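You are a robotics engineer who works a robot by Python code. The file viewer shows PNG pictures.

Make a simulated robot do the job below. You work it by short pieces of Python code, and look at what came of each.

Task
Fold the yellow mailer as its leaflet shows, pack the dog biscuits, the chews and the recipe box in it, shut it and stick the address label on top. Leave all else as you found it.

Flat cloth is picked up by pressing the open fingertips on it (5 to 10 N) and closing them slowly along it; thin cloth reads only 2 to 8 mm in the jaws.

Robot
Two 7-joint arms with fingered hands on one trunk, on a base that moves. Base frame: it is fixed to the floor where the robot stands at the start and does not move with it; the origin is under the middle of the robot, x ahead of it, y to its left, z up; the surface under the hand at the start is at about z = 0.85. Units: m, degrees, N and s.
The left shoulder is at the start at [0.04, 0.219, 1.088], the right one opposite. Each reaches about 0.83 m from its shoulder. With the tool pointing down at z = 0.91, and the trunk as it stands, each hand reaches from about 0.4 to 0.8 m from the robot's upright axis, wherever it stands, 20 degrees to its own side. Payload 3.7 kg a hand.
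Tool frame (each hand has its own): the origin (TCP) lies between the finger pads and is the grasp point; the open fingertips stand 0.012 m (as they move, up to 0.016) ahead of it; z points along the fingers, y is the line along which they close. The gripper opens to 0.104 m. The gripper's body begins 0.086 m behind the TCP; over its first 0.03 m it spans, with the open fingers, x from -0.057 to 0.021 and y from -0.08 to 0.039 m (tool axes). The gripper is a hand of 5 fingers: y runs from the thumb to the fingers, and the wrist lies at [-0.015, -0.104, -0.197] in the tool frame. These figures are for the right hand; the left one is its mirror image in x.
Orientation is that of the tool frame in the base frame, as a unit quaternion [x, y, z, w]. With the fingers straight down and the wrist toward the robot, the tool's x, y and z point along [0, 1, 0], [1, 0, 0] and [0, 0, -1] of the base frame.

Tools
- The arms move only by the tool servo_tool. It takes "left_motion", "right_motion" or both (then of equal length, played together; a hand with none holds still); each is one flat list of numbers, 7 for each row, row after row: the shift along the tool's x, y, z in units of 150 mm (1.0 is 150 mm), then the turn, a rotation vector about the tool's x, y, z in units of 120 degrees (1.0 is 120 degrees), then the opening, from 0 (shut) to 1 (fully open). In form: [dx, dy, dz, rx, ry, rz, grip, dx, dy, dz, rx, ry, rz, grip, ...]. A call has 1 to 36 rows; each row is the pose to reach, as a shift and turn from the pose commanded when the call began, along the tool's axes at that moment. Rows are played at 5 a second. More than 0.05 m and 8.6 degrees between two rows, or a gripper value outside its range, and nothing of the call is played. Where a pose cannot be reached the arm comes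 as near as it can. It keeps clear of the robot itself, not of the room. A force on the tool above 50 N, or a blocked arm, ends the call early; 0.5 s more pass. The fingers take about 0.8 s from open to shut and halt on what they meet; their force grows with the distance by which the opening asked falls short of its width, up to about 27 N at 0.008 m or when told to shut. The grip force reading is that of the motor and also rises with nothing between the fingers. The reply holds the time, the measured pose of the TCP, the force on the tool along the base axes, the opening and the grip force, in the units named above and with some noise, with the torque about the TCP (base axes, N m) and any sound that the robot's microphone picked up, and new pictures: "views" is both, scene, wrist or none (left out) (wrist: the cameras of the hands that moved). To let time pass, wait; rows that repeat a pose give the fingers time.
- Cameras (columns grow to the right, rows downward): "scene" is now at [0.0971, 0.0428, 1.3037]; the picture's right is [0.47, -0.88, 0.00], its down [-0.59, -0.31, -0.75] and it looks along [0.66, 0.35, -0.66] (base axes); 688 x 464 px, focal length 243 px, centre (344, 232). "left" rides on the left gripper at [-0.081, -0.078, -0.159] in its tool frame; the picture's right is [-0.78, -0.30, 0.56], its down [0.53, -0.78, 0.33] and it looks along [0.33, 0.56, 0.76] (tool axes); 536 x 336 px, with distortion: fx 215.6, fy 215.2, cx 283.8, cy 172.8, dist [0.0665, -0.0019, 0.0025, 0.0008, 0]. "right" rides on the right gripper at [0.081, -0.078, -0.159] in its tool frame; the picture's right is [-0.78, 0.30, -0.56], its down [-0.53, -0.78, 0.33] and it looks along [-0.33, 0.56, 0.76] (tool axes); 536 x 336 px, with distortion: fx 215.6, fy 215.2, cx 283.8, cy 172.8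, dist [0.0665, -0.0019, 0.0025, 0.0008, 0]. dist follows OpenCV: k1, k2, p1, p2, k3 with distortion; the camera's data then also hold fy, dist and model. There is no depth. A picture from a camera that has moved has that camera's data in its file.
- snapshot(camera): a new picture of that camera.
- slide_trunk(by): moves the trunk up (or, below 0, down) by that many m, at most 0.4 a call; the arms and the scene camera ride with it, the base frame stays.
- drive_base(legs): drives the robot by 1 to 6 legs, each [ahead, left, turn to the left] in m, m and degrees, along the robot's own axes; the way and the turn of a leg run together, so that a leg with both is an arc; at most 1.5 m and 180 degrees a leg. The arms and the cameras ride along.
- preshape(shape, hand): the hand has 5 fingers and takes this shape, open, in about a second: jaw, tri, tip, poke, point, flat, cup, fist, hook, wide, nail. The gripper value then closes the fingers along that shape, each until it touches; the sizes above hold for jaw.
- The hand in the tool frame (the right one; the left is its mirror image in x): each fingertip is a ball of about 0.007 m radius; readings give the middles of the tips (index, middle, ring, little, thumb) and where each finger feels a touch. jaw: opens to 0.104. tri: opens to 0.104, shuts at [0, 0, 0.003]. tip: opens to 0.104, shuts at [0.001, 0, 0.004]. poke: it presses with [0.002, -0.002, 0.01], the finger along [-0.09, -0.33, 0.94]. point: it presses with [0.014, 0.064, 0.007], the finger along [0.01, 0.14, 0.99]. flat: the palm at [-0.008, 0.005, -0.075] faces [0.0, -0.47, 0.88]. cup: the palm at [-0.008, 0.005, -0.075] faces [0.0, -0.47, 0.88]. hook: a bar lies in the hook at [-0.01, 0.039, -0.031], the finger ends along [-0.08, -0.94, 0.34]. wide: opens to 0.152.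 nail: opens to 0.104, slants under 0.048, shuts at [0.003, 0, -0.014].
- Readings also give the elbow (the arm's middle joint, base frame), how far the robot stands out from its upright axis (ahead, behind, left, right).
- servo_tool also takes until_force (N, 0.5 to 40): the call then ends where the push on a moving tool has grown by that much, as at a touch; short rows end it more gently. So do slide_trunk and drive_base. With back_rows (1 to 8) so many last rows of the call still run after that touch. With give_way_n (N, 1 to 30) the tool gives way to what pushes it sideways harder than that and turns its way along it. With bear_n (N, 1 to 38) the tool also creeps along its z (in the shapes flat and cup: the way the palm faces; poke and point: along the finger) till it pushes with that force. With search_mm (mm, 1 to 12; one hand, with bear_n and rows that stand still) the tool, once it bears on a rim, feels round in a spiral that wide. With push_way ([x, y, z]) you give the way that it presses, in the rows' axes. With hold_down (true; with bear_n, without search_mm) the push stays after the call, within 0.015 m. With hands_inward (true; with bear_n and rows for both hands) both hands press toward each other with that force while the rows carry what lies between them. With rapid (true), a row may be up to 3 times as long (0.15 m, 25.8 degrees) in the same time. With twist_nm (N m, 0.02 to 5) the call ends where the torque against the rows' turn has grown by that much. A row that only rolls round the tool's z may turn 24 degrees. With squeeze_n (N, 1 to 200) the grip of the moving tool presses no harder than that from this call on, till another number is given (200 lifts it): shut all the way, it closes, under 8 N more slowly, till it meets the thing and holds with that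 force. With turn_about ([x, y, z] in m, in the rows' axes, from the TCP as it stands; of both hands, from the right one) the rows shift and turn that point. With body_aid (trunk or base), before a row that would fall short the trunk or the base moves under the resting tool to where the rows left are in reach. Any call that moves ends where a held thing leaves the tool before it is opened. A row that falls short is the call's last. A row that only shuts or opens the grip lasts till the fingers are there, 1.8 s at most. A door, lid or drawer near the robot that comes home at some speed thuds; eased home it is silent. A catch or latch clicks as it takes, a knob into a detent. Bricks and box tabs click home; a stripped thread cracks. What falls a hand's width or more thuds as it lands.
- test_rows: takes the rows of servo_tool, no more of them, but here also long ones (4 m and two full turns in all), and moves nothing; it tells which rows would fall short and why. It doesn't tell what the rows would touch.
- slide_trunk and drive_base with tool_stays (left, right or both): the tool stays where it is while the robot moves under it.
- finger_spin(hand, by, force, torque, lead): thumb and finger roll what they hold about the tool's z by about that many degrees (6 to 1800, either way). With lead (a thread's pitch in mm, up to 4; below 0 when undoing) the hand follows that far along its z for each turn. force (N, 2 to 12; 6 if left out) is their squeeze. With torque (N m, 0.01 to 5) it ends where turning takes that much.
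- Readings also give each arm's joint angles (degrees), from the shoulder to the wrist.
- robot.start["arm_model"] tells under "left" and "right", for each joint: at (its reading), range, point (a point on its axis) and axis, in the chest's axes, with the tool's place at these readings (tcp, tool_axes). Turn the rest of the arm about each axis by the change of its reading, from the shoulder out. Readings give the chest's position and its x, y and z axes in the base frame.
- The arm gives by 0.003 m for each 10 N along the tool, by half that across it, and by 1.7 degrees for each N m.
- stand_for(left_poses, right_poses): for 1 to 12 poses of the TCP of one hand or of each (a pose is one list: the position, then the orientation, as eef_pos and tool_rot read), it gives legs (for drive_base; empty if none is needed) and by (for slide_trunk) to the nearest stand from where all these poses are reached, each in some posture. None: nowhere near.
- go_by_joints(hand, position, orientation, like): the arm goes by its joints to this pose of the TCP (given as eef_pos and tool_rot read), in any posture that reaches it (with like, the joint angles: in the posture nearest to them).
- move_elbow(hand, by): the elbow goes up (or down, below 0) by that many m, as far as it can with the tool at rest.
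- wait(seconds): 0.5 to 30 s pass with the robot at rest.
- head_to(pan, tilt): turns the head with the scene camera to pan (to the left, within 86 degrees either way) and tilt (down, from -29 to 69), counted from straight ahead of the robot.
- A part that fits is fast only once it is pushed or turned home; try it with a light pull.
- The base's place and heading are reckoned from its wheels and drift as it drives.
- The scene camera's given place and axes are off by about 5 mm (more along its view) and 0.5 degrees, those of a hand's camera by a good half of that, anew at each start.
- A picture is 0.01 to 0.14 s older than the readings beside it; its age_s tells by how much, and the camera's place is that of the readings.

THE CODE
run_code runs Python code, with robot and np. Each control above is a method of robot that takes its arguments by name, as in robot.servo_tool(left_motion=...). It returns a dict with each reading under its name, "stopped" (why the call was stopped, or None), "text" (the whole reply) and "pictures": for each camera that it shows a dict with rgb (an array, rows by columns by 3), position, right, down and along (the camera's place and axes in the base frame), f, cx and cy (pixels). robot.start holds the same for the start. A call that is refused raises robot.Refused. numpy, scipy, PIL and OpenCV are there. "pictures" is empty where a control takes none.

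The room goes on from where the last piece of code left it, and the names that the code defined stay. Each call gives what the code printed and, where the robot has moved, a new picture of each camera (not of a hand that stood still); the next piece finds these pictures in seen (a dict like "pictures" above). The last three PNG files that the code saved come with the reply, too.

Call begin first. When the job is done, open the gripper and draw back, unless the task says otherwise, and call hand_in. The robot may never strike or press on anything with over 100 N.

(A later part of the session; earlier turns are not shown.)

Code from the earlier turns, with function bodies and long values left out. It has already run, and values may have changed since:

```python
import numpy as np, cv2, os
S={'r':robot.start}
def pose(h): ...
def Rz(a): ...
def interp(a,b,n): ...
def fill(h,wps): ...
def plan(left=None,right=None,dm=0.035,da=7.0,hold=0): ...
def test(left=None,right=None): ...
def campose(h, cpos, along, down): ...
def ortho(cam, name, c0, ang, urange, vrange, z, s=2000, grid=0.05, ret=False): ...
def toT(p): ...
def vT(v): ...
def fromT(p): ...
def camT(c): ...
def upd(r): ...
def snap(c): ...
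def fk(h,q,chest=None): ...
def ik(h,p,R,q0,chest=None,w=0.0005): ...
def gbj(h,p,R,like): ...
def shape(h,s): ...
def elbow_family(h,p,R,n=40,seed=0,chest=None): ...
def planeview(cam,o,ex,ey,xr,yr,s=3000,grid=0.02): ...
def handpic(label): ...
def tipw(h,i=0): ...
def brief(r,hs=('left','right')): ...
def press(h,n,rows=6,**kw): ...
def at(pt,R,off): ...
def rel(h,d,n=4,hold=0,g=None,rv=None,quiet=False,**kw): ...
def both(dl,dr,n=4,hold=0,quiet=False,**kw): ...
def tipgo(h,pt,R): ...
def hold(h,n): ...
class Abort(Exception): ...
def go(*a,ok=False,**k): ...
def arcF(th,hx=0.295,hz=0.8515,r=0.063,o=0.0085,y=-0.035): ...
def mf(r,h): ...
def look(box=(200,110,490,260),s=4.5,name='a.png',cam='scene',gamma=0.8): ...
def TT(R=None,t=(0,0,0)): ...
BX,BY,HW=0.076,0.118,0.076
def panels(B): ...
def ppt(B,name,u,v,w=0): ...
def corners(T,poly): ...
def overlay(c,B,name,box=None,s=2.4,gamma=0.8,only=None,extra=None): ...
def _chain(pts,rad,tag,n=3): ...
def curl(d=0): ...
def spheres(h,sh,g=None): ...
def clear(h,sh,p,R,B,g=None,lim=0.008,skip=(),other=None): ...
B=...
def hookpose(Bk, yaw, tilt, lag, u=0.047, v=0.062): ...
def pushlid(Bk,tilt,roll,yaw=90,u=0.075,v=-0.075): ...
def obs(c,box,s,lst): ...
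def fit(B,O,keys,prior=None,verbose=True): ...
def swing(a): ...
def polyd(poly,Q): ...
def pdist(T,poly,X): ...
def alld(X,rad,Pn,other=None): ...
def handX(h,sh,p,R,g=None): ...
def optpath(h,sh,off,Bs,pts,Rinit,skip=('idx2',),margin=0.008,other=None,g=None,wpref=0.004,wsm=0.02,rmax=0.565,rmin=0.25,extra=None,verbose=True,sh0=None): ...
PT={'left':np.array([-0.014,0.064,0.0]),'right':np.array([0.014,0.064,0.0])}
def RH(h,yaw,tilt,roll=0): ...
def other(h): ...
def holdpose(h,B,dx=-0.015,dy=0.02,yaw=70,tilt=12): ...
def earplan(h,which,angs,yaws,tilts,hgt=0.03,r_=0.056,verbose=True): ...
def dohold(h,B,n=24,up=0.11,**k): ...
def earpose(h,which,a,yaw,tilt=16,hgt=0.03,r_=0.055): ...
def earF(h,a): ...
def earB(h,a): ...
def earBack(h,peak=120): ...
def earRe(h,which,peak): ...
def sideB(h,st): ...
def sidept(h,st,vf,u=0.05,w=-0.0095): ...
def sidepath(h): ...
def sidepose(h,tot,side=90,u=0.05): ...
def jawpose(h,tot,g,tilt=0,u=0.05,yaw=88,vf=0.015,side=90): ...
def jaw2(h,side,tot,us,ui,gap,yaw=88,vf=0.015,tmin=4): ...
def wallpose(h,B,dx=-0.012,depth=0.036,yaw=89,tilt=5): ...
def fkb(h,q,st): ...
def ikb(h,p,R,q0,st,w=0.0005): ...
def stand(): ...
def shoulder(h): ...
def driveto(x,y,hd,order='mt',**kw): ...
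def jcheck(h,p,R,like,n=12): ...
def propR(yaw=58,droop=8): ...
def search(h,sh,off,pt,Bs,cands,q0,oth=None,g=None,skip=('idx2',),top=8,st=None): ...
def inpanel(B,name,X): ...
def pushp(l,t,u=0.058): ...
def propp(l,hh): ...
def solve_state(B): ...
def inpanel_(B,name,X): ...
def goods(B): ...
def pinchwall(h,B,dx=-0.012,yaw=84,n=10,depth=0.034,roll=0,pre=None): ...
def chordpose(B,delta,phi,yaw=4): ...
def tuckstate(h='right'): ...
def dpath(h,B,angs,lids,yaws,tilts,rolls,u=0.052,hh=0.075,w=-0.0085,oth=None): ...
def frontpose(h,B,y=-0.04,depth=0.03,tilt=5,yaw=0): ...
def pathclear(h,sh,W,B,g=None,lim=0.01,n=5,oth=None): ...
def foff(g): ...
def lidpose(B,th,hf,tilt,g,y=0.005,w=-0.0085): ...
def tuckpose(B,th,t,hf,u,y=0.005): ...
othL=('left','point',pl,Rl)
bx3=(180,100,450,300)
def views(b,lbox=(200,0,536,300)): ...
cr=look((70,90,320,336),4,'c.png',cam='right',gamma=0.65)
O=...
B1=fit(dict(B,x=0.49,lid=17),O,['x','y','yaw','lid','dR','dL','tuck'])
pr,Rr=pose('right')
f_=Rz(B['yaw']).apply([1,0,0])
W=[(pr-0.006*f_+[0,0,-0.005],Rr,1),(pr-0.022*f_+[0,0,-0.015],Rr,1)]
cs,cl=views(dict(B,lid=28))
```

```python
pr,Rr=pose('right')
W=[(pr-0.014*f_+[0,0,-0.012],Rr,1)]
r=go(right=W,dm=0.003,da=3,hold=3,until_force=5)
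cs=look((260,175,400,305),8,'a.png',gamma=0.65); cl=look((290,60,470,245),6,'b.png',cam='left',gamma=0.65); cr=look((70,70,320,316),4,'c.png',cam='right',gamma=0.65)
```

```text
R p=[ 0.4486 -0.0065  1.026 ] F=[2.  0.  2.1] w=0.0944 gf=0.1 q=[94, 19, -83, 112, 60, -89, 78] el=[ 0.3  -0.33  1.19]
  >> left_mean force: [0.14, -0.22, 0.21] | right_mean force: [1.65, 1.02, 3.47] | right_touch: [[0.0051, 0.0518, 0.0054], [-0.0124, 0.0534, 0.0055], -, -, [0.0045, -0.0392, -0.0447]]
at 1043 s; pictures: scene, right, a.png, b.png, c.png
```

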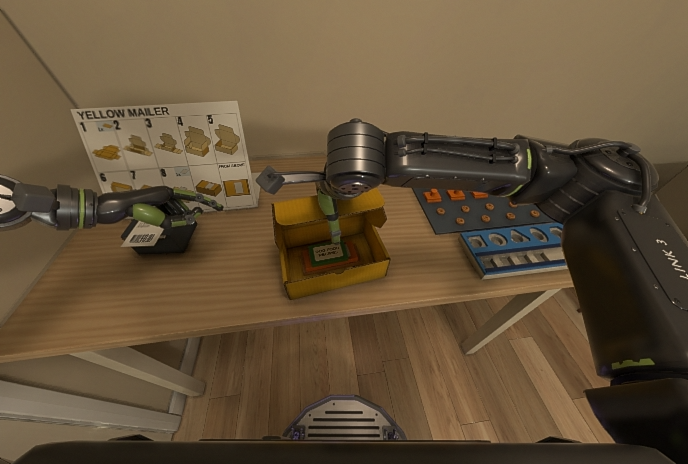

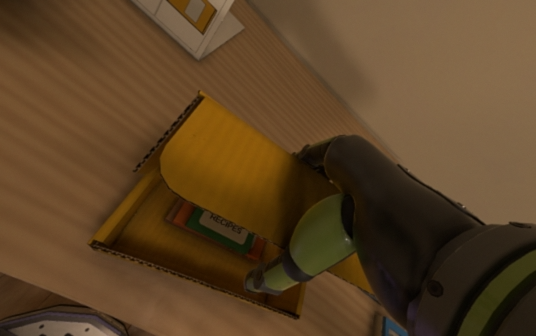

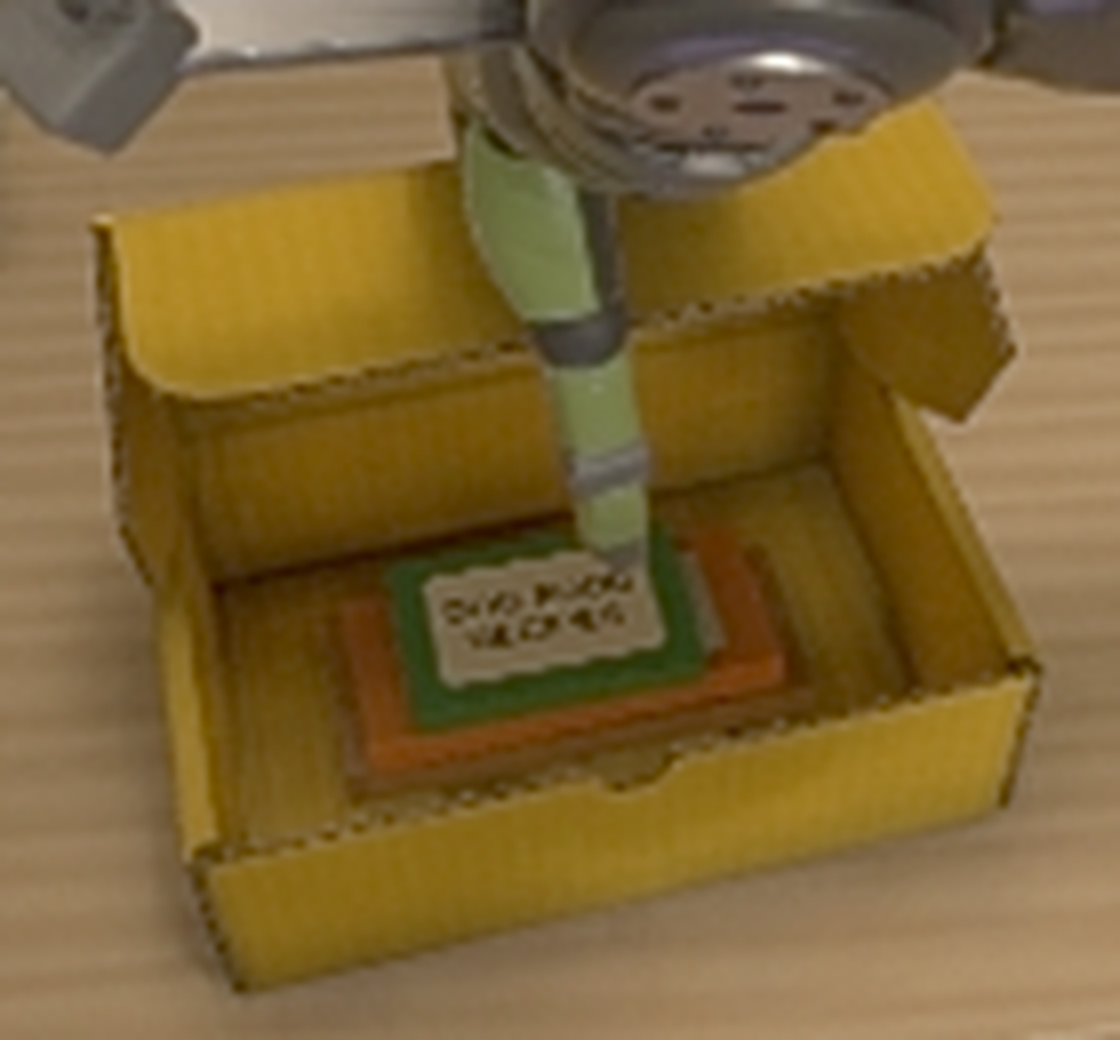

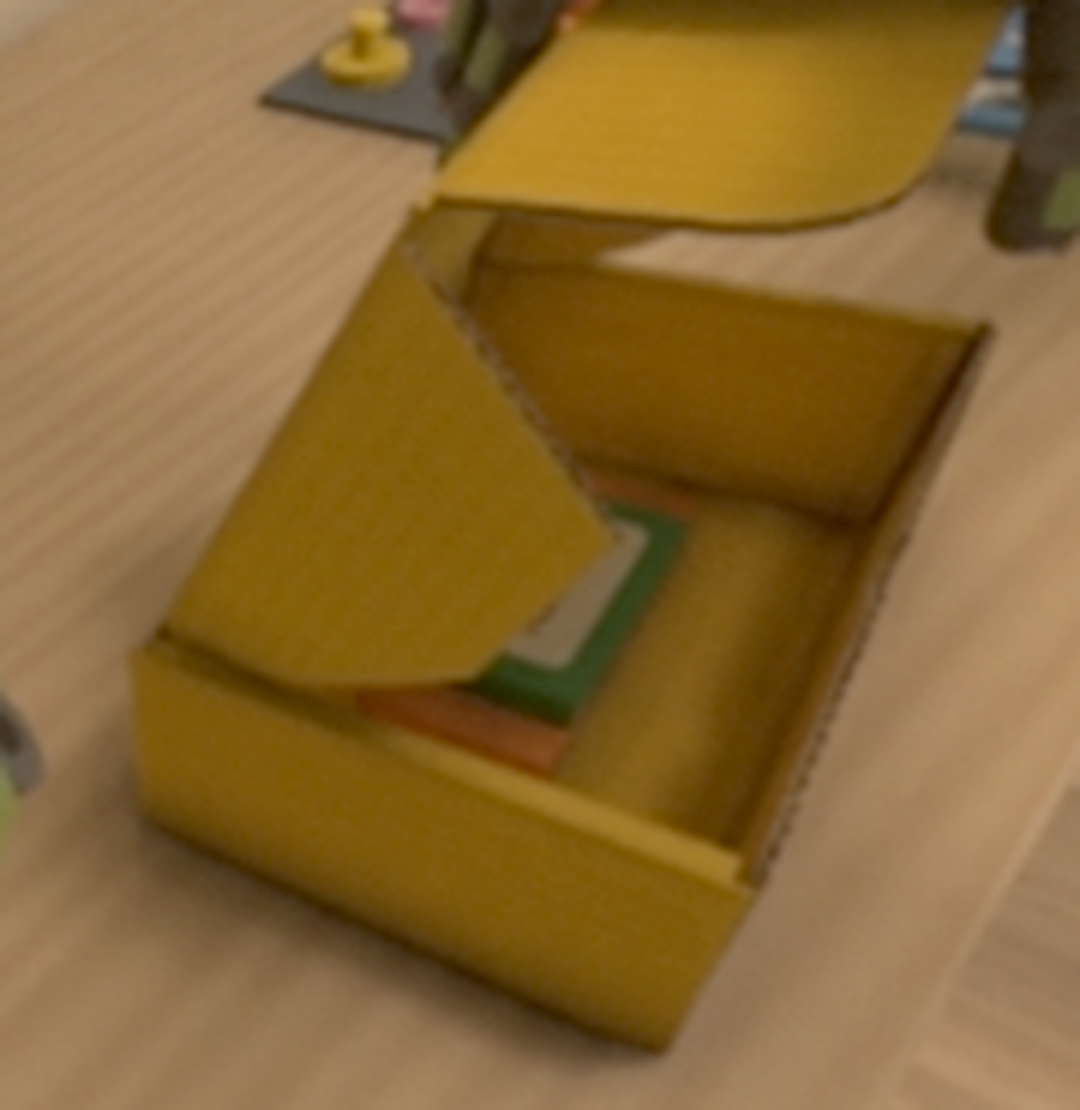

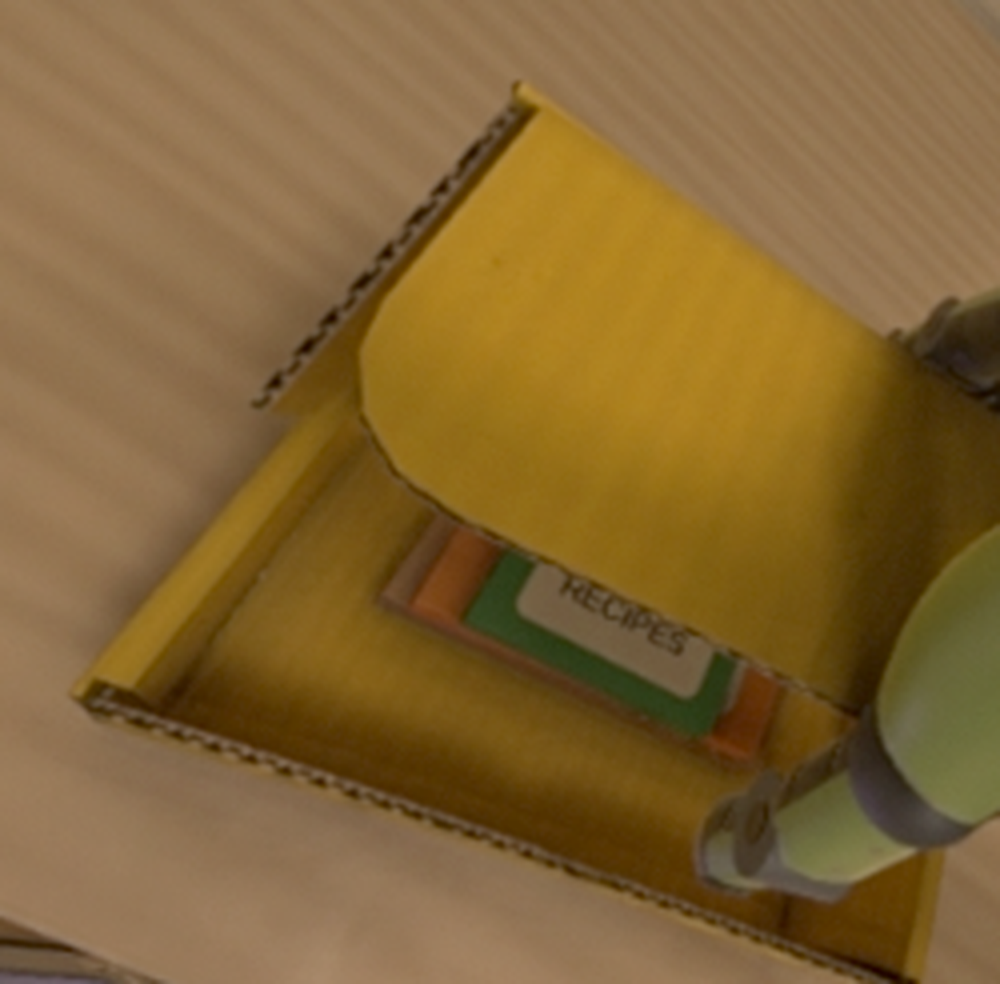

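```python
pr,Rr=pose('right')
W=[(pr+0.02*f_+[0,0,0.025],Rr,1),(pr+0.042*f_+[0,0,0.055],Rr,1),(pr+0.042*f_+[0,0,0.11],Rr,1),(pr-0.05*f_+[0,-0.08,0.11],RH('right',15,8),1)]
r=go(right=W,dm=0.01,da=4,hold=1)
cs=look(bx3,4.4,'a.png'); cl=look((200,0,536,300),3,'b.png',cam='left')
```

```text
 R p=[ 0.4    -0.0957  1.1364] F=[0.5 0.3 0.1] w=0.0958 gf=0.2 q=[102, 39, -68, 126, 74, -89, 64] el=[ 0.24 -0.42  1.22]
at 1052 s; pictures: scene, right, a.png, b.png
```

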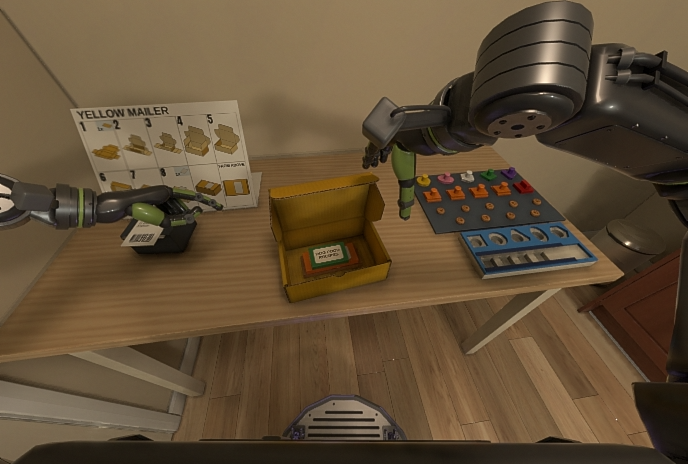

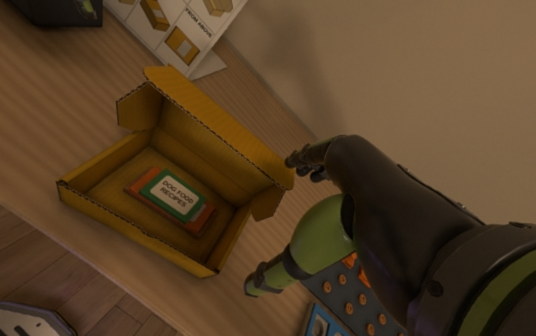

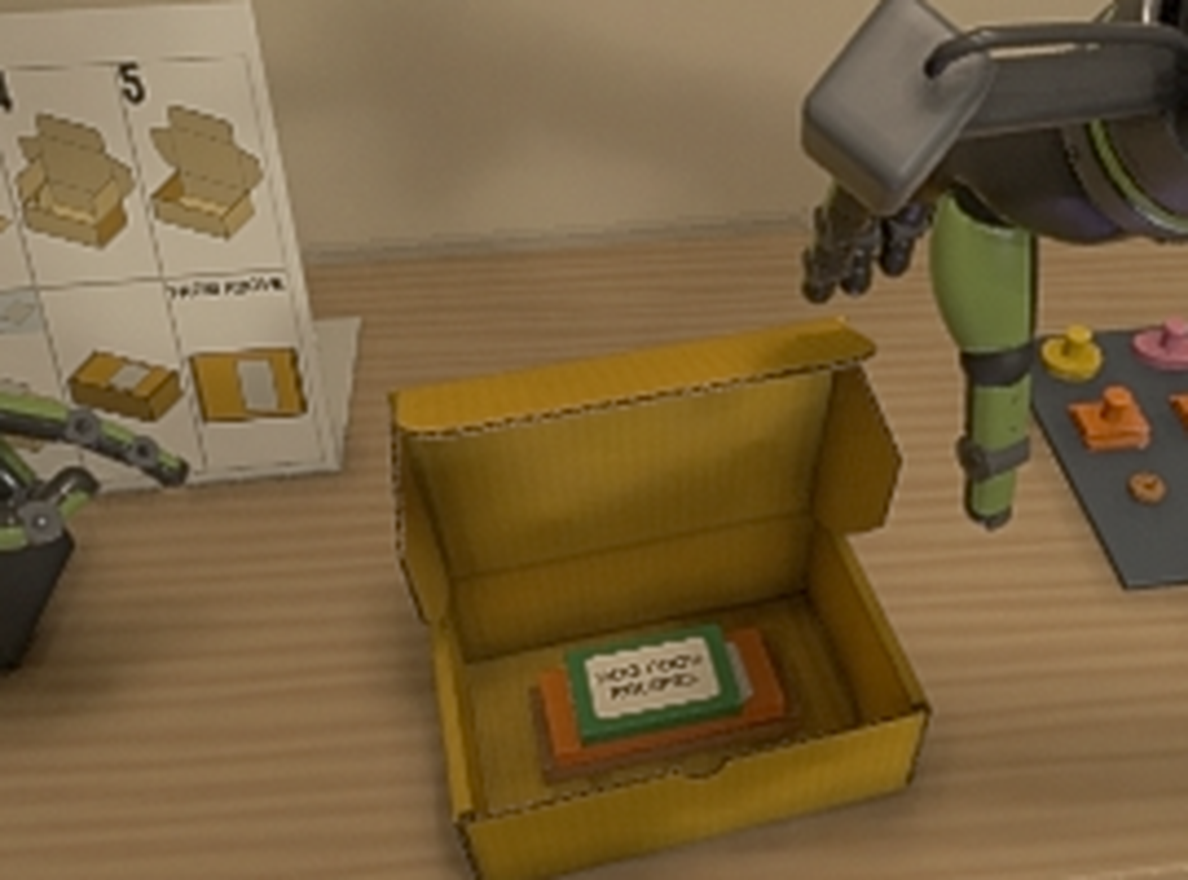

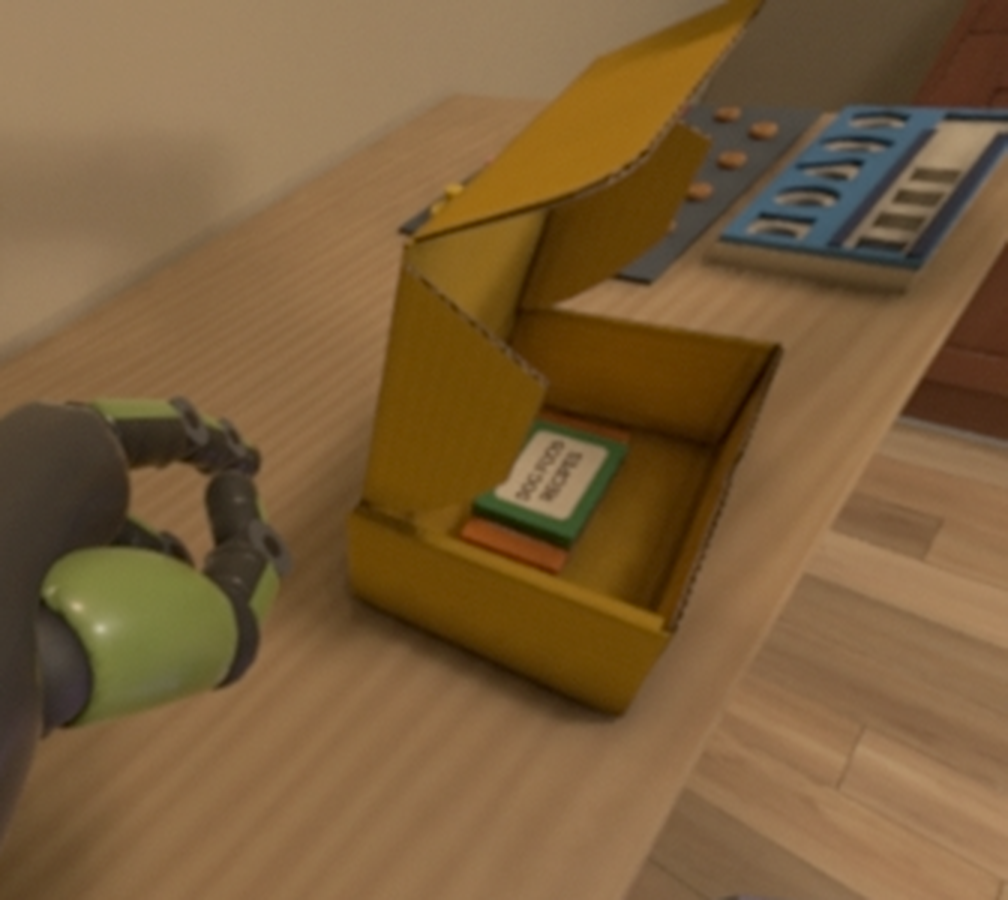

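```python
O=obs(cs,bx3,4.4,[('front',HW-.011,0,(708,776)),('sR',HW,-BX,(930,708)),('sL',HW,BX,(456,822)),('dR',.068,.113,(901,458)),('lid',.148,.107,(391,393)),('lid',.148,-.107,(842,318)),('sR',0,-BX,(912,785))])
O+=obs(cl,(200,0,536,300),3,[('lid',.148,.107,(406,241)),('sR',HW,-BX,(782,346)),('sL',HW,BX,(672,632)),('sL',0,BX,(622,714)),('dL',.068,-.113,(545,382)),('sL',HW,-BX,(352,512)),('dR',.068,.113,(710,138))])
B.update(fit(dict(B,x=0.46,lid=7),O,['x','y','yaw','lid','dR','dL'])); goods(B)
p,R=frontpose('right',B,y=-0.03)
for z in (0,0.03,0.06): print(z,clear('right','jaw',p+[0,0,z],R,B,0.3,lim=0.012,other=othL))
print(p,ikb('right',p,R,S['r']['right_joint angles'],stand()))
```

```text
{'x': 0.4546, 'y': -0.0096, 'yaw': 8.5, 'lid': 8.6, 'dR': 80.4, 'dL': 89.6}
 res mm [3.2 3.1 4.7 3.5 1.4 2.  3.4 3.9 4.1 2.7 1.5 0.3 0.9 6. ]
0 {}
0.03 {}
0.06 {}
[ 0.3843 -0.0504  0.8985] ([74, 30, -92, 131, 31, -88, 85], 0.0, 0.0, array([ 0.27, -0.38,  1.08]), 0.289)
at 1052 s; pictures: none, as the robot has not moved
```

```python
W=[(p+[-0.01,-0.02,0.13],R,0.3),(p+[0,0,0.06],R,0.3)]
assert pathclear('right','jaw',W,B,oth=othL,lim=0.008)
r=go(right=W,dm=0.025,da=6,quiet=True)
r=go(right=[(p,R,0.3)],dm=0.015,until_force=4); assert not r['stopped']
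r=rel('right',[0,0,0],n=3,g=0.0,hold=1,squeeze_n=200)
f_=Rz(B['yaw']).apply([1,0,0])
r=rel('right',0.05*f_+[0,0.005,0],n=10,hold=1)
r=hold('right',8)
B['x']+=0.05*f_[0]; B['y']+=0.05*f_[1]+0.005; goods(B)
cs,cl=views(B)
```

```text
R p=[ 0.3846 -0.0497  0.8976] F=[-0.2 -0.7  1.1] w=0.0316 gf=0.0 q=[78, 30, -96, 132, 32, -86, 89] el=[ 0.27 -0.38  1.1 ]
 R p=[ 0.3846 -0.0498  0.8978] F=[-0.4  0.5  0.6] w=0.0084 gf=27.4 q=[78, 30, -96, 132, 32, -86, 88] el=[ 0.27 -0.38  1.1 ]
  >> left_mean force: [-0.15, -0.12, -0.07] | right_mean force: [-0.15, -0.08, 0.02] | right_touch: [[0.0069, 0.0039, 0.0021], [-0.01, 0.0042, 0.0013], [-0.0274, 0.0046, 0.0], [-0.0422, 0.0038, -0.0121], [0.0011, 0.0004, -0.0001]]
 R p=[ 0.4325 -0.038   0.8996] F=[-0.2 -1.5 -0.1] w=0.0064 gf=26.7 q=[79, 27, -94, 121, 35, -80, 83] el=[ 0.28 -0.36  1.1 ]
  >> right_touch: [[0.0099, 0.0042, 0.0031], [-0.0098, 0.0029, 0.0019], [-0.0258, 0.0014, -0.001], -, [0.0028, 0.0016, -0.0002]]
 R p=[ 0.4328 -0.0368  0.8974] F=[-0.7  2.2  7.5] w=0.0068 gf=26.9 q=[78, 27, -94, 121, 34, -80, 83] el=[ 0.28 -0.36  1.1 ]
  >> left_mean force: [-0.14, 0.07, -0.13] | right_mean force: [-1.82, 0.98, 6.35] | right_still pressing with: 8 | right_touch: [[0.0045, 0.0039, 0.0025], [-0.0102, 0.0025, 0.0025], [-0.0268, 0.0014, -0.0007], -, [0.001, 0.0005, 0.0007]]
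at 1065 s; pictures: scene, right, o2.png, o.png
```

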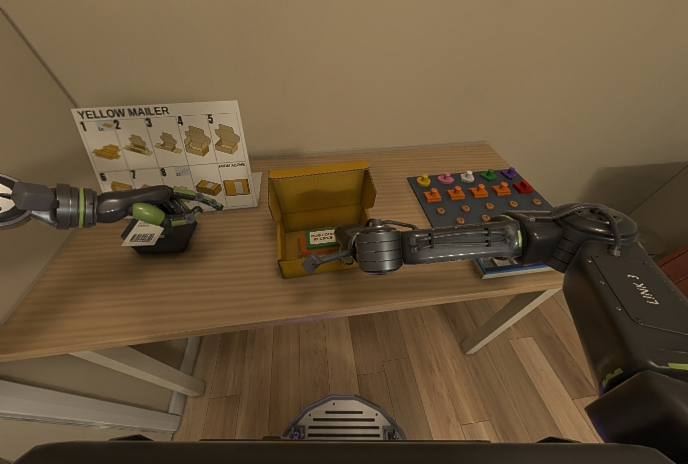

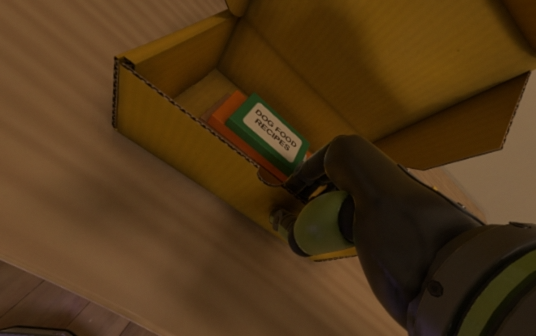

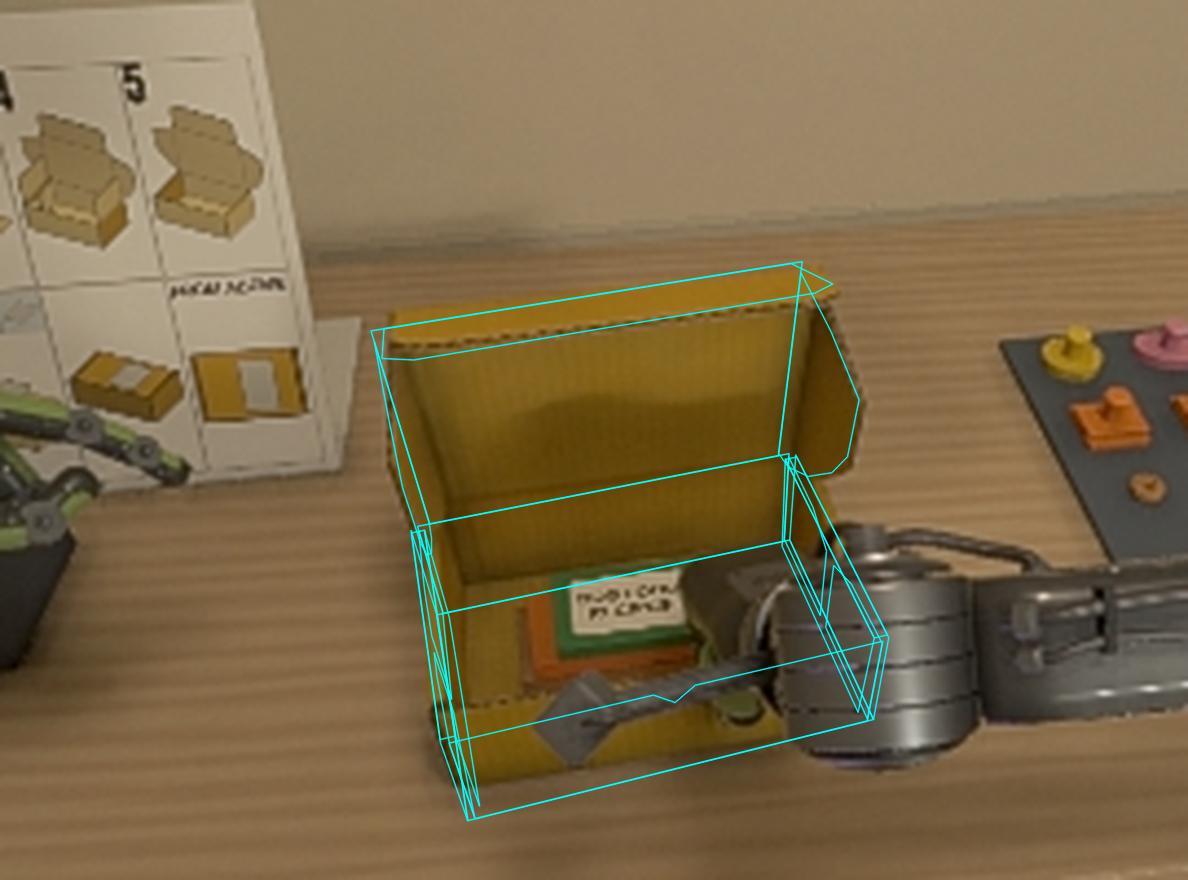

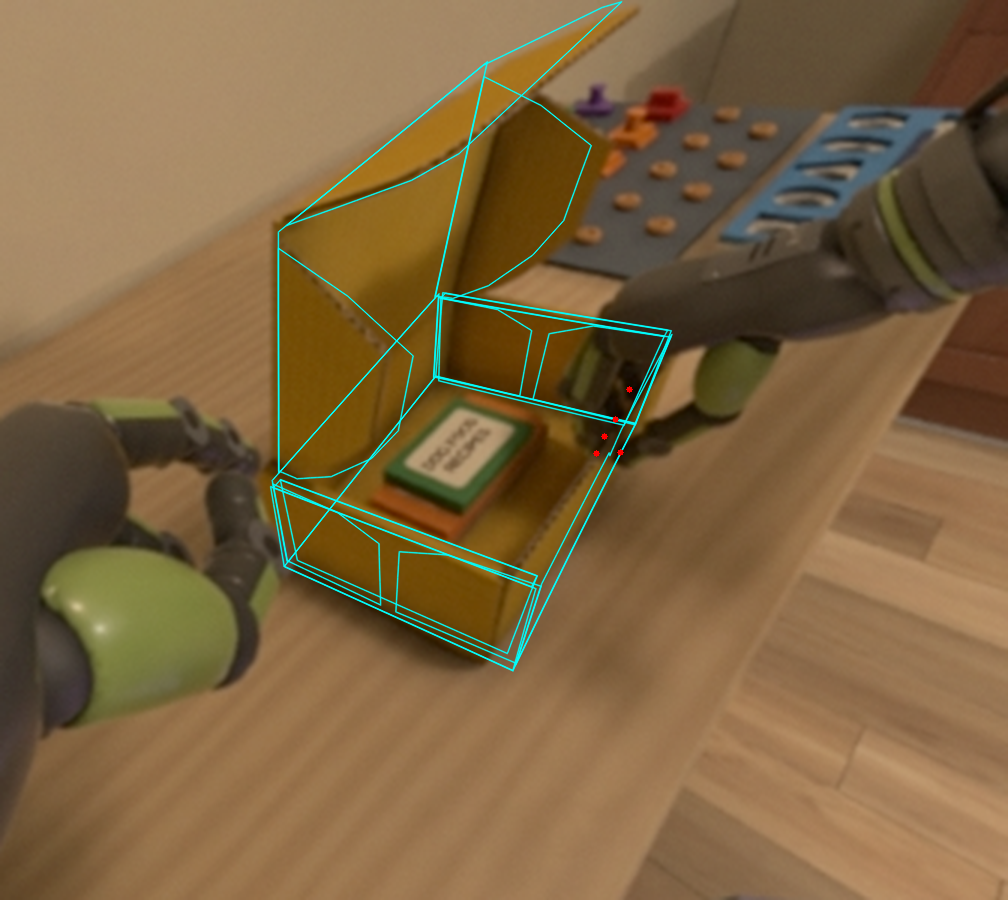

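```python
O=obs(cs,bx3,4.4,[('sL',HW,BX,(433,711)),('dR',.068,.113,(865,407)),('lid',.148,.107,(392,315)),('lid',.148,-.107,(815,266)),('sL',0,BX,(460,788))])
O+=obs(cl,(200,0,536,300),3,[('lid',.148,.107,(274,222)),('sL',HW,BX,(510,572)),('sL',0,BX,(497,652)),('dL',.068,-.113,(386,350)),('dR',.068,.113,(611,141))])
B1=fit(dict(B,yaw=4),O,['x','y','yaw','lid','dR','dL','z'])
print(inpanel(B1,'front',tipw('right',0)),inpanel(B1,'front',tipw('right',4)))
cl2=look((270,100,430,240),7,'b.png',cam='left',gamma=0.65)
```

```text
{'x': 0.5099, 'y': -0.0008, 'yaw': 4.6, 'lid': 11.3, 'dR': 82.7, 'dL': 82.5, 'z': 0.8568}
 res mm [1.9 0.6 3.1 4.4 3.6 4.2 1.3 4.7 2.  2.1]
[0.0376 0.0248 0.0045] [ 0.04    0.0294 -0.0065]
at 1065 s; pictures: b.png
```

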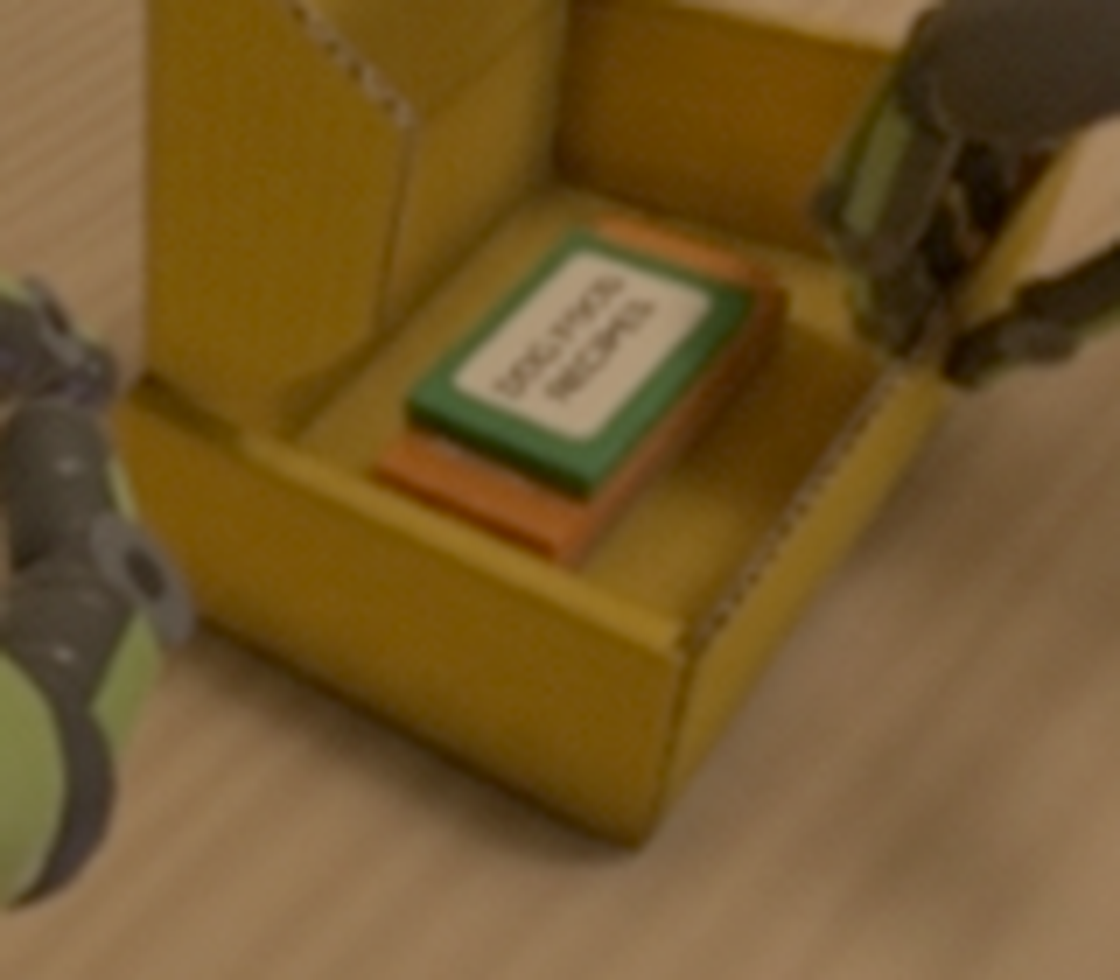

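```python
B.update(x=0.5095,y=-0.001,yaw=4.6,lid=10,dL=83,dR=81); goods(B)
pr,Rr=pose('right'); othR=('right','jaw',pr,Rr,0.05)
h='left'
W0=dpath(h,B,[80],[10],[35],[22],[38],u=0.05,w=-0.03,oth=othR)
W=dpath(h,B,[83,105,127,148],[10,8,5,1],[35,34,31,27],[22,24,30,36],[38,38,36,33],u=0.05,oth=othR)
q=S['r']['left_joint angles']
for w in W0+W: q,*o=ikb(h,w[0],w[1],q,stand()); print(q,o)
pathclear(h,'point',W0,B,oth=othR)
```

```text
80 [0.48  0.187 0.964] {}
83 [0.478 0.163 0.963] {'idx2-dL': 0}
105 [0.48  0.142 0.963] {'idx2-dL': 0}
127 [0.492 0.121 0.961] {'idx2-dL': 0}
148 [0.511 0.103 0.96 ] {'idx1-dL': 5, 'idx2-dL': 0}
[57, 79, -72, 106, 151, -32, -42] [0.0, 0.0, array([0.19, 0.53, 1.13]), 0.401]
[58, 77, -74, 108, 146, -28, -38] [0.0, 0.0, array([0.2 , 0.52, 1.12]), 0.391]
[58, 75, -74, 110, 145, -23, -37] [0.0, 0.0, array([0.2 , 0.52, 1.12]), 0.383]
[52, 73, -71, 113, 145, -13, -43] [0.0, 0.0, array([0.21, 0.51, 1.1 ]), 0.372]
[49, 69, -69, 114, 142, -1, -46] [0.0, 0.0, array([0.22, 0.51, 1.09]), 0.365]
at 1065 s; pictures: none, as the robot has not moved
```

```python
W=dpath(h,B,[83,105,127,148],[10,8,5,1],[32,28,22,15],[22,24,28,32],[38,38,36,33],u=0.05,oth=othR)
q=S['r']['left_joint angles']
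for w in W0+W: q,*o=ikb(h,w[0],w[1],q,stand()); print(q,o)
```

```text
83 [0.476 0.161 0.963] {'idx2-dL': 0}
105 [0.476 0.138 0.963] {'idx2-dL': 0}
127 [0.485 0.115 0.963] {'idx2-dL': 0}
148 [0.502 0.096 0.963] {'idx2-dL': 0}
[57, 79, -72, 106, 151, -32, -42] [0.0, 0.0, array([0.19, 0.53, 1.13]), 0.401]
[59, 78, -76, 111, 144, -23, -35] [0.0, 0.0, array([0.19, 0.53, 1.13]), 0.378]
[62, 77, -81, 116, 138, -13, -29] [0.0, 0.0, array([0.2 , 0.52, 1.13]), 0.358]
[81, 74, -104, 121, 149, 6, -39] [0.0, 0.0, array([0.22, 0.52, 1.14]), 0.335]
[83, 69, -109, 125, 155, 25, -47] [0.0, 0.0, array([0.24, 0.5 , 1.14]), 0.318]
at 1065 s; pictures: none, as the robot has not moved
```

```python
b=dict(B,dL=148,lid=1); pt=ppt(b,'dL',0.05,-0.075,-0.0085)
for y in (25,35,45):
  for t in (15,22,30):
    for ro in (15,25,35):
        R=RH(h,y,t,ro); p=at(pt,R,PT[h]); d=clear(h,'point',p,R,b,lim=0.008,other=othR); d.pop('idx2-dL',None)
        if min(list(d.values())+[9])>=1: print(y,t,ro,d,ikb(h,p,R,[58,77,-74,108,146,-28,-38],stand())[0])
```

```text
25 22 15 {'idx1-dL': 2} [39, 60, -42, 127, 44, -49, 48]
25 22 25 {'idx1-dL': 2} [40, 64, -45, 122, 57, -36, 42]
25 22 35 {'idx1-dL': 1} [53, 69, -64, 117, 80, -20, 30]
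25 30 15 {'idx1-dL': 4} [119, 58, -145, 128, 162, 33, -49]
25 30 25 {'idx1-dL': 4} [20, 55, -26, 123, 54, -35, 30]
25 30 35 {'idx1-dL': 3} [39, 67, -53, 116, 78, -13, 21]
35 22 15 {'idx1-dL': 1} [53, 67, -58, 120, 64, -35, 30]
35 22 25 {'idx1-dL': 1} [68, 69, -77, 114, 92, -22, 12]
35 30 15 {'idx1-dL': 4} [33, 63, -40, 121, 58, -30, 25]
35 30 25 {'idx1-dL': 3} [87, 70, -107, 114, 137, -3, -34]
35 30 35 {'idx1-dL': 2} [57, 68, -73, 106, 144, -18, -42]
45 30 15 {'idx1-dL': 3} [74, 70, -88, 112, 111, -13, -19]
45 30 25 {'idx1-dL': 1} [63, 67, -75, 104, 137, -24, -42]
at 1065 s; pictures: none, as the robot has not moved
```

```python
W=dpath(h,B,[83,105,127,148],[10,8,5,1],[35]*4,[22,24,27,30],[38,38,37,36],u=0.052,oth=othR)
r=go(left=W0,dm=0.02,da=6,quiet=True)
r=go(left=W,dm=0.006,da=4,hold=5)
b=dict(B,dL=148,lid=1)
c=snap('left'); overlay(c,b,'o0.png',(200,0,536,300),3,extra=np.array([tipw('left')]))
Wb=dpath(h,B,[125,100,80],[5,8,8],[35]*3,[26,24,22],[38]*3,u=0.05,w=-0.025,oth=othR)
r=go(left=Wb,dm=0.012,hold=5)
cs,cl=views(dict(B,dL=95,lid=8))
```

```text
83 [0.476 0.163 0.963] {'idx2-dL': 0}
105 [0.479 0.142 0.963] {'idx2-dL': 0}
127 [0.491 0.123 0.963] {'idx1-dL': 4, 'idx2-dL': 0}
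148 [0.511 0.108 0.964] {'idx1-dL': 2, 'idx2-dL': 0}
 L p=[0.5124 0.1092 0.9666] F=[-1.1  1.9  0.1] w=0.096 gf=0.0 q=[55, 67, -69, 106, 144, -19, -42] el=[0.23 0.5  1.09]
  >> left_mean force: [-1.53, 1.45, -0.25] | left_touch: [[-0.0099, 0.069, 0.0048], -, -, -, -] | right_mean force: [1.61, -0.45, 8.14] | right_still pressing with: 8 | right_touch: [[0.0082, 0.0047, 0.0027], [-0.0099, 0.0035, 0.0026], [-0.0256, 0.0002, 0.0003], -, [-0.0004, 0.0011, -0.0001]]
125 [0.481 0.139 0.964] {}
100 [0.476 0.163 0.962] {}
80 [0.482 0.182 0.965] {}
 L p=[0.4821 0.1824 0.9656] F=[-0.3  0.5  0.4] w=0.0 gf=0.1 q=[54, 78, -68, 106, 146, -32, -38] el=[0.19 0.53 1.12]
  >> left_mean force: [0.01, 0.1, -0.08] | right_mean force: [1.98, 0.56, 7.98] | right_still pressing with: 8 | right_touch: [[0.0075, 0.007, 0.0029], [-0.0098, 0.0031, 0.0018], [-0.0275, 0.0005, -0.0007], -, [-0.0005, 0.0026, 0.0002]]
at 1074 s; pictures: scene, left, o0.png, o2.png, o.png
```

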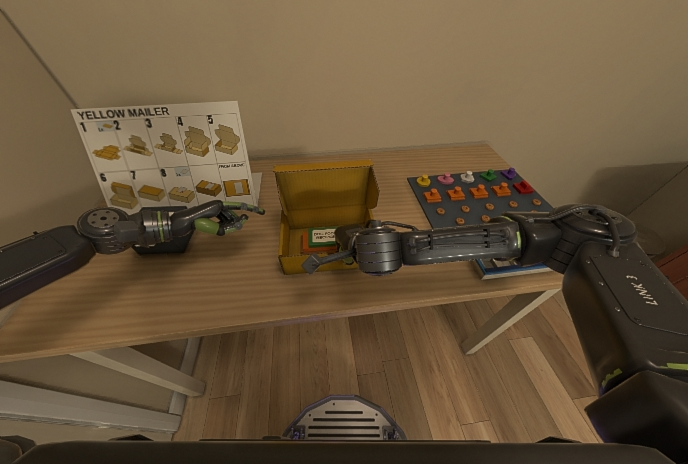

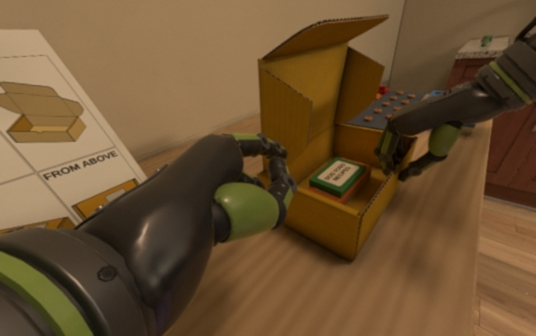

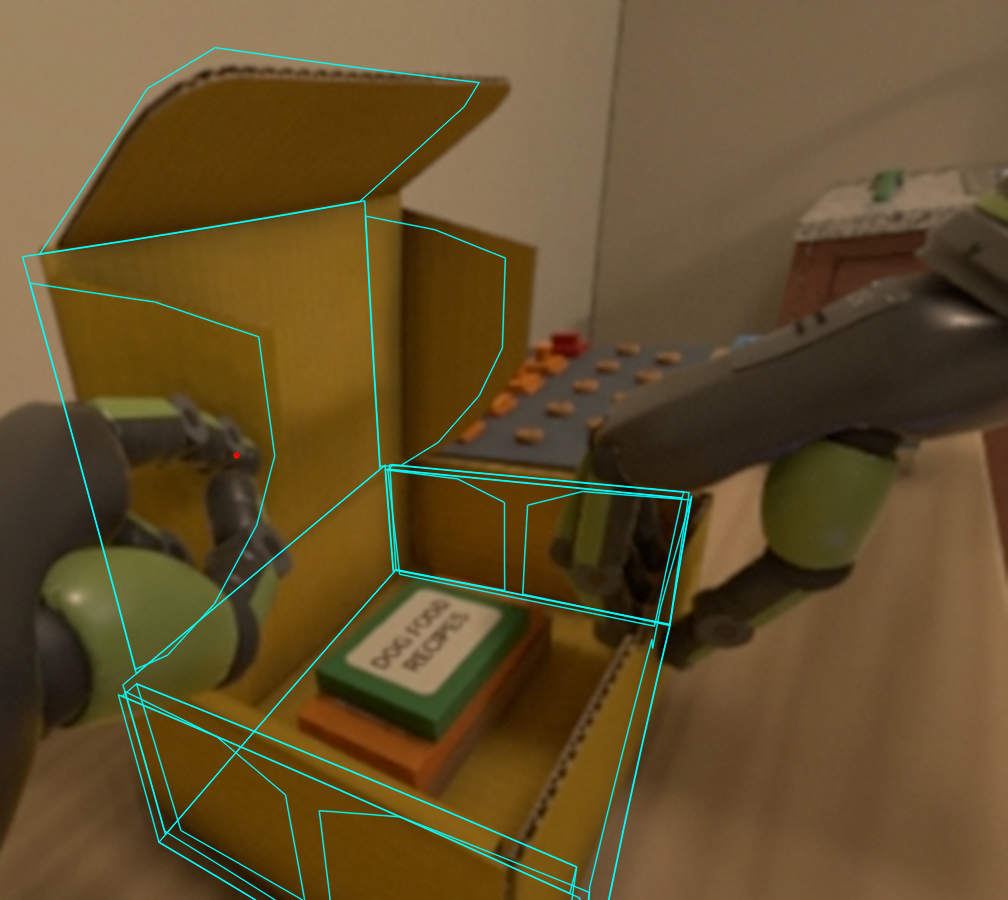

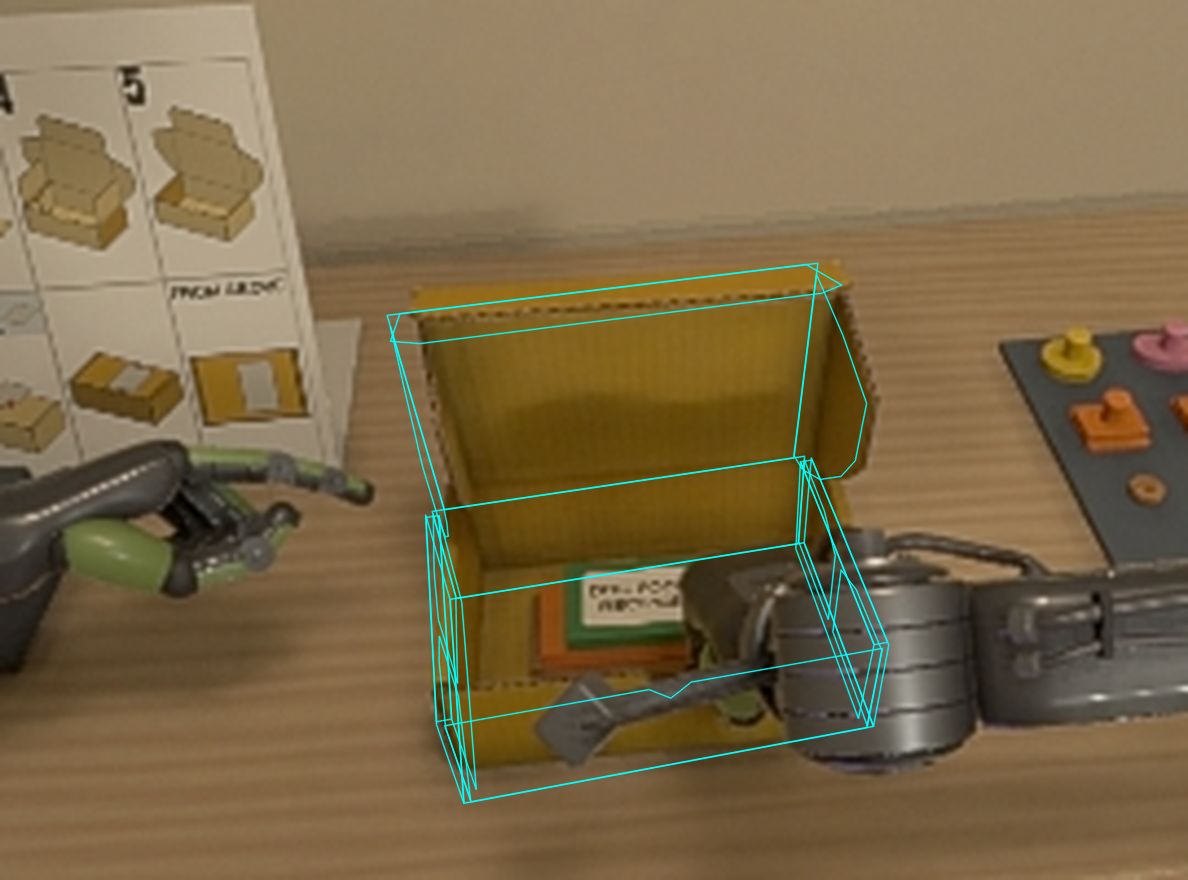

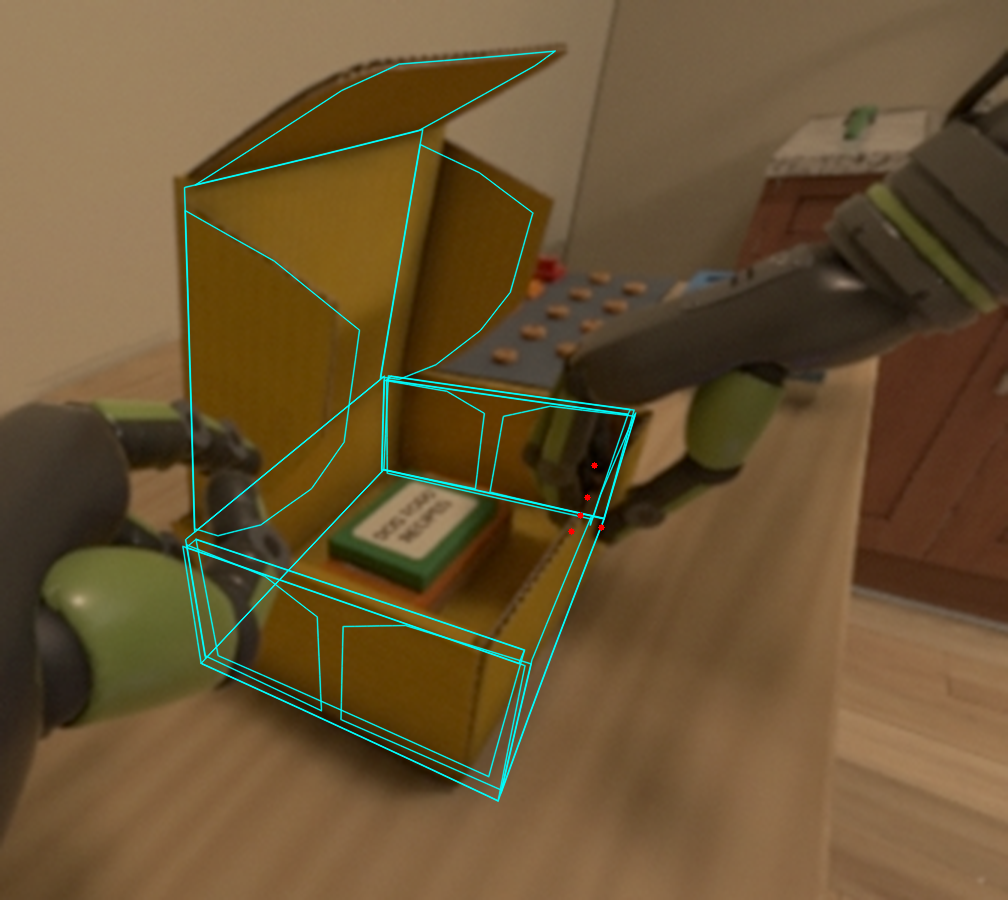

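```python
r=rel('right',[0,0,0.002],n=6,g=0.28,hold=2)
pr,Rr=pose('right')
r=go(right=[(pr+[0,0,0.06],Rr,0.28),(pr+[-0.04,-0.08,0.13],Rr,0.28)],dm=0.02)
cs=look(bx3,4.4,'a.png'); cl=look((200,0,536,300),3,'b.png',cam='left'); cr=look((50,0,400,300),3,'c.png',cam='right')
```

```text
R p=[ 0.4334 -0.0377  0.8942] F=[-0.7  0.1  0.1] w=0.0291 gf=0.1 q=[78, 27, -95, 121, 34, -80, 83] el=[ 0.28 -0.36  1.1 ]
  >> left_mean force: [-0.1, -0.17, -0.57] | right_mean force: [0.62, 0.23, -0.16]
 R p=[ 0.3939 -0.118   1.0254] F=[ 0.4  0.3 -0.3] w=0.0291 gf=0.0 q=[92, 44, -81, 135, 58, -85, 75] el=[ 0.22 -0.44  1.17]
at 1079 s; pictures: scene, right, a.png, b.png, c.png
```

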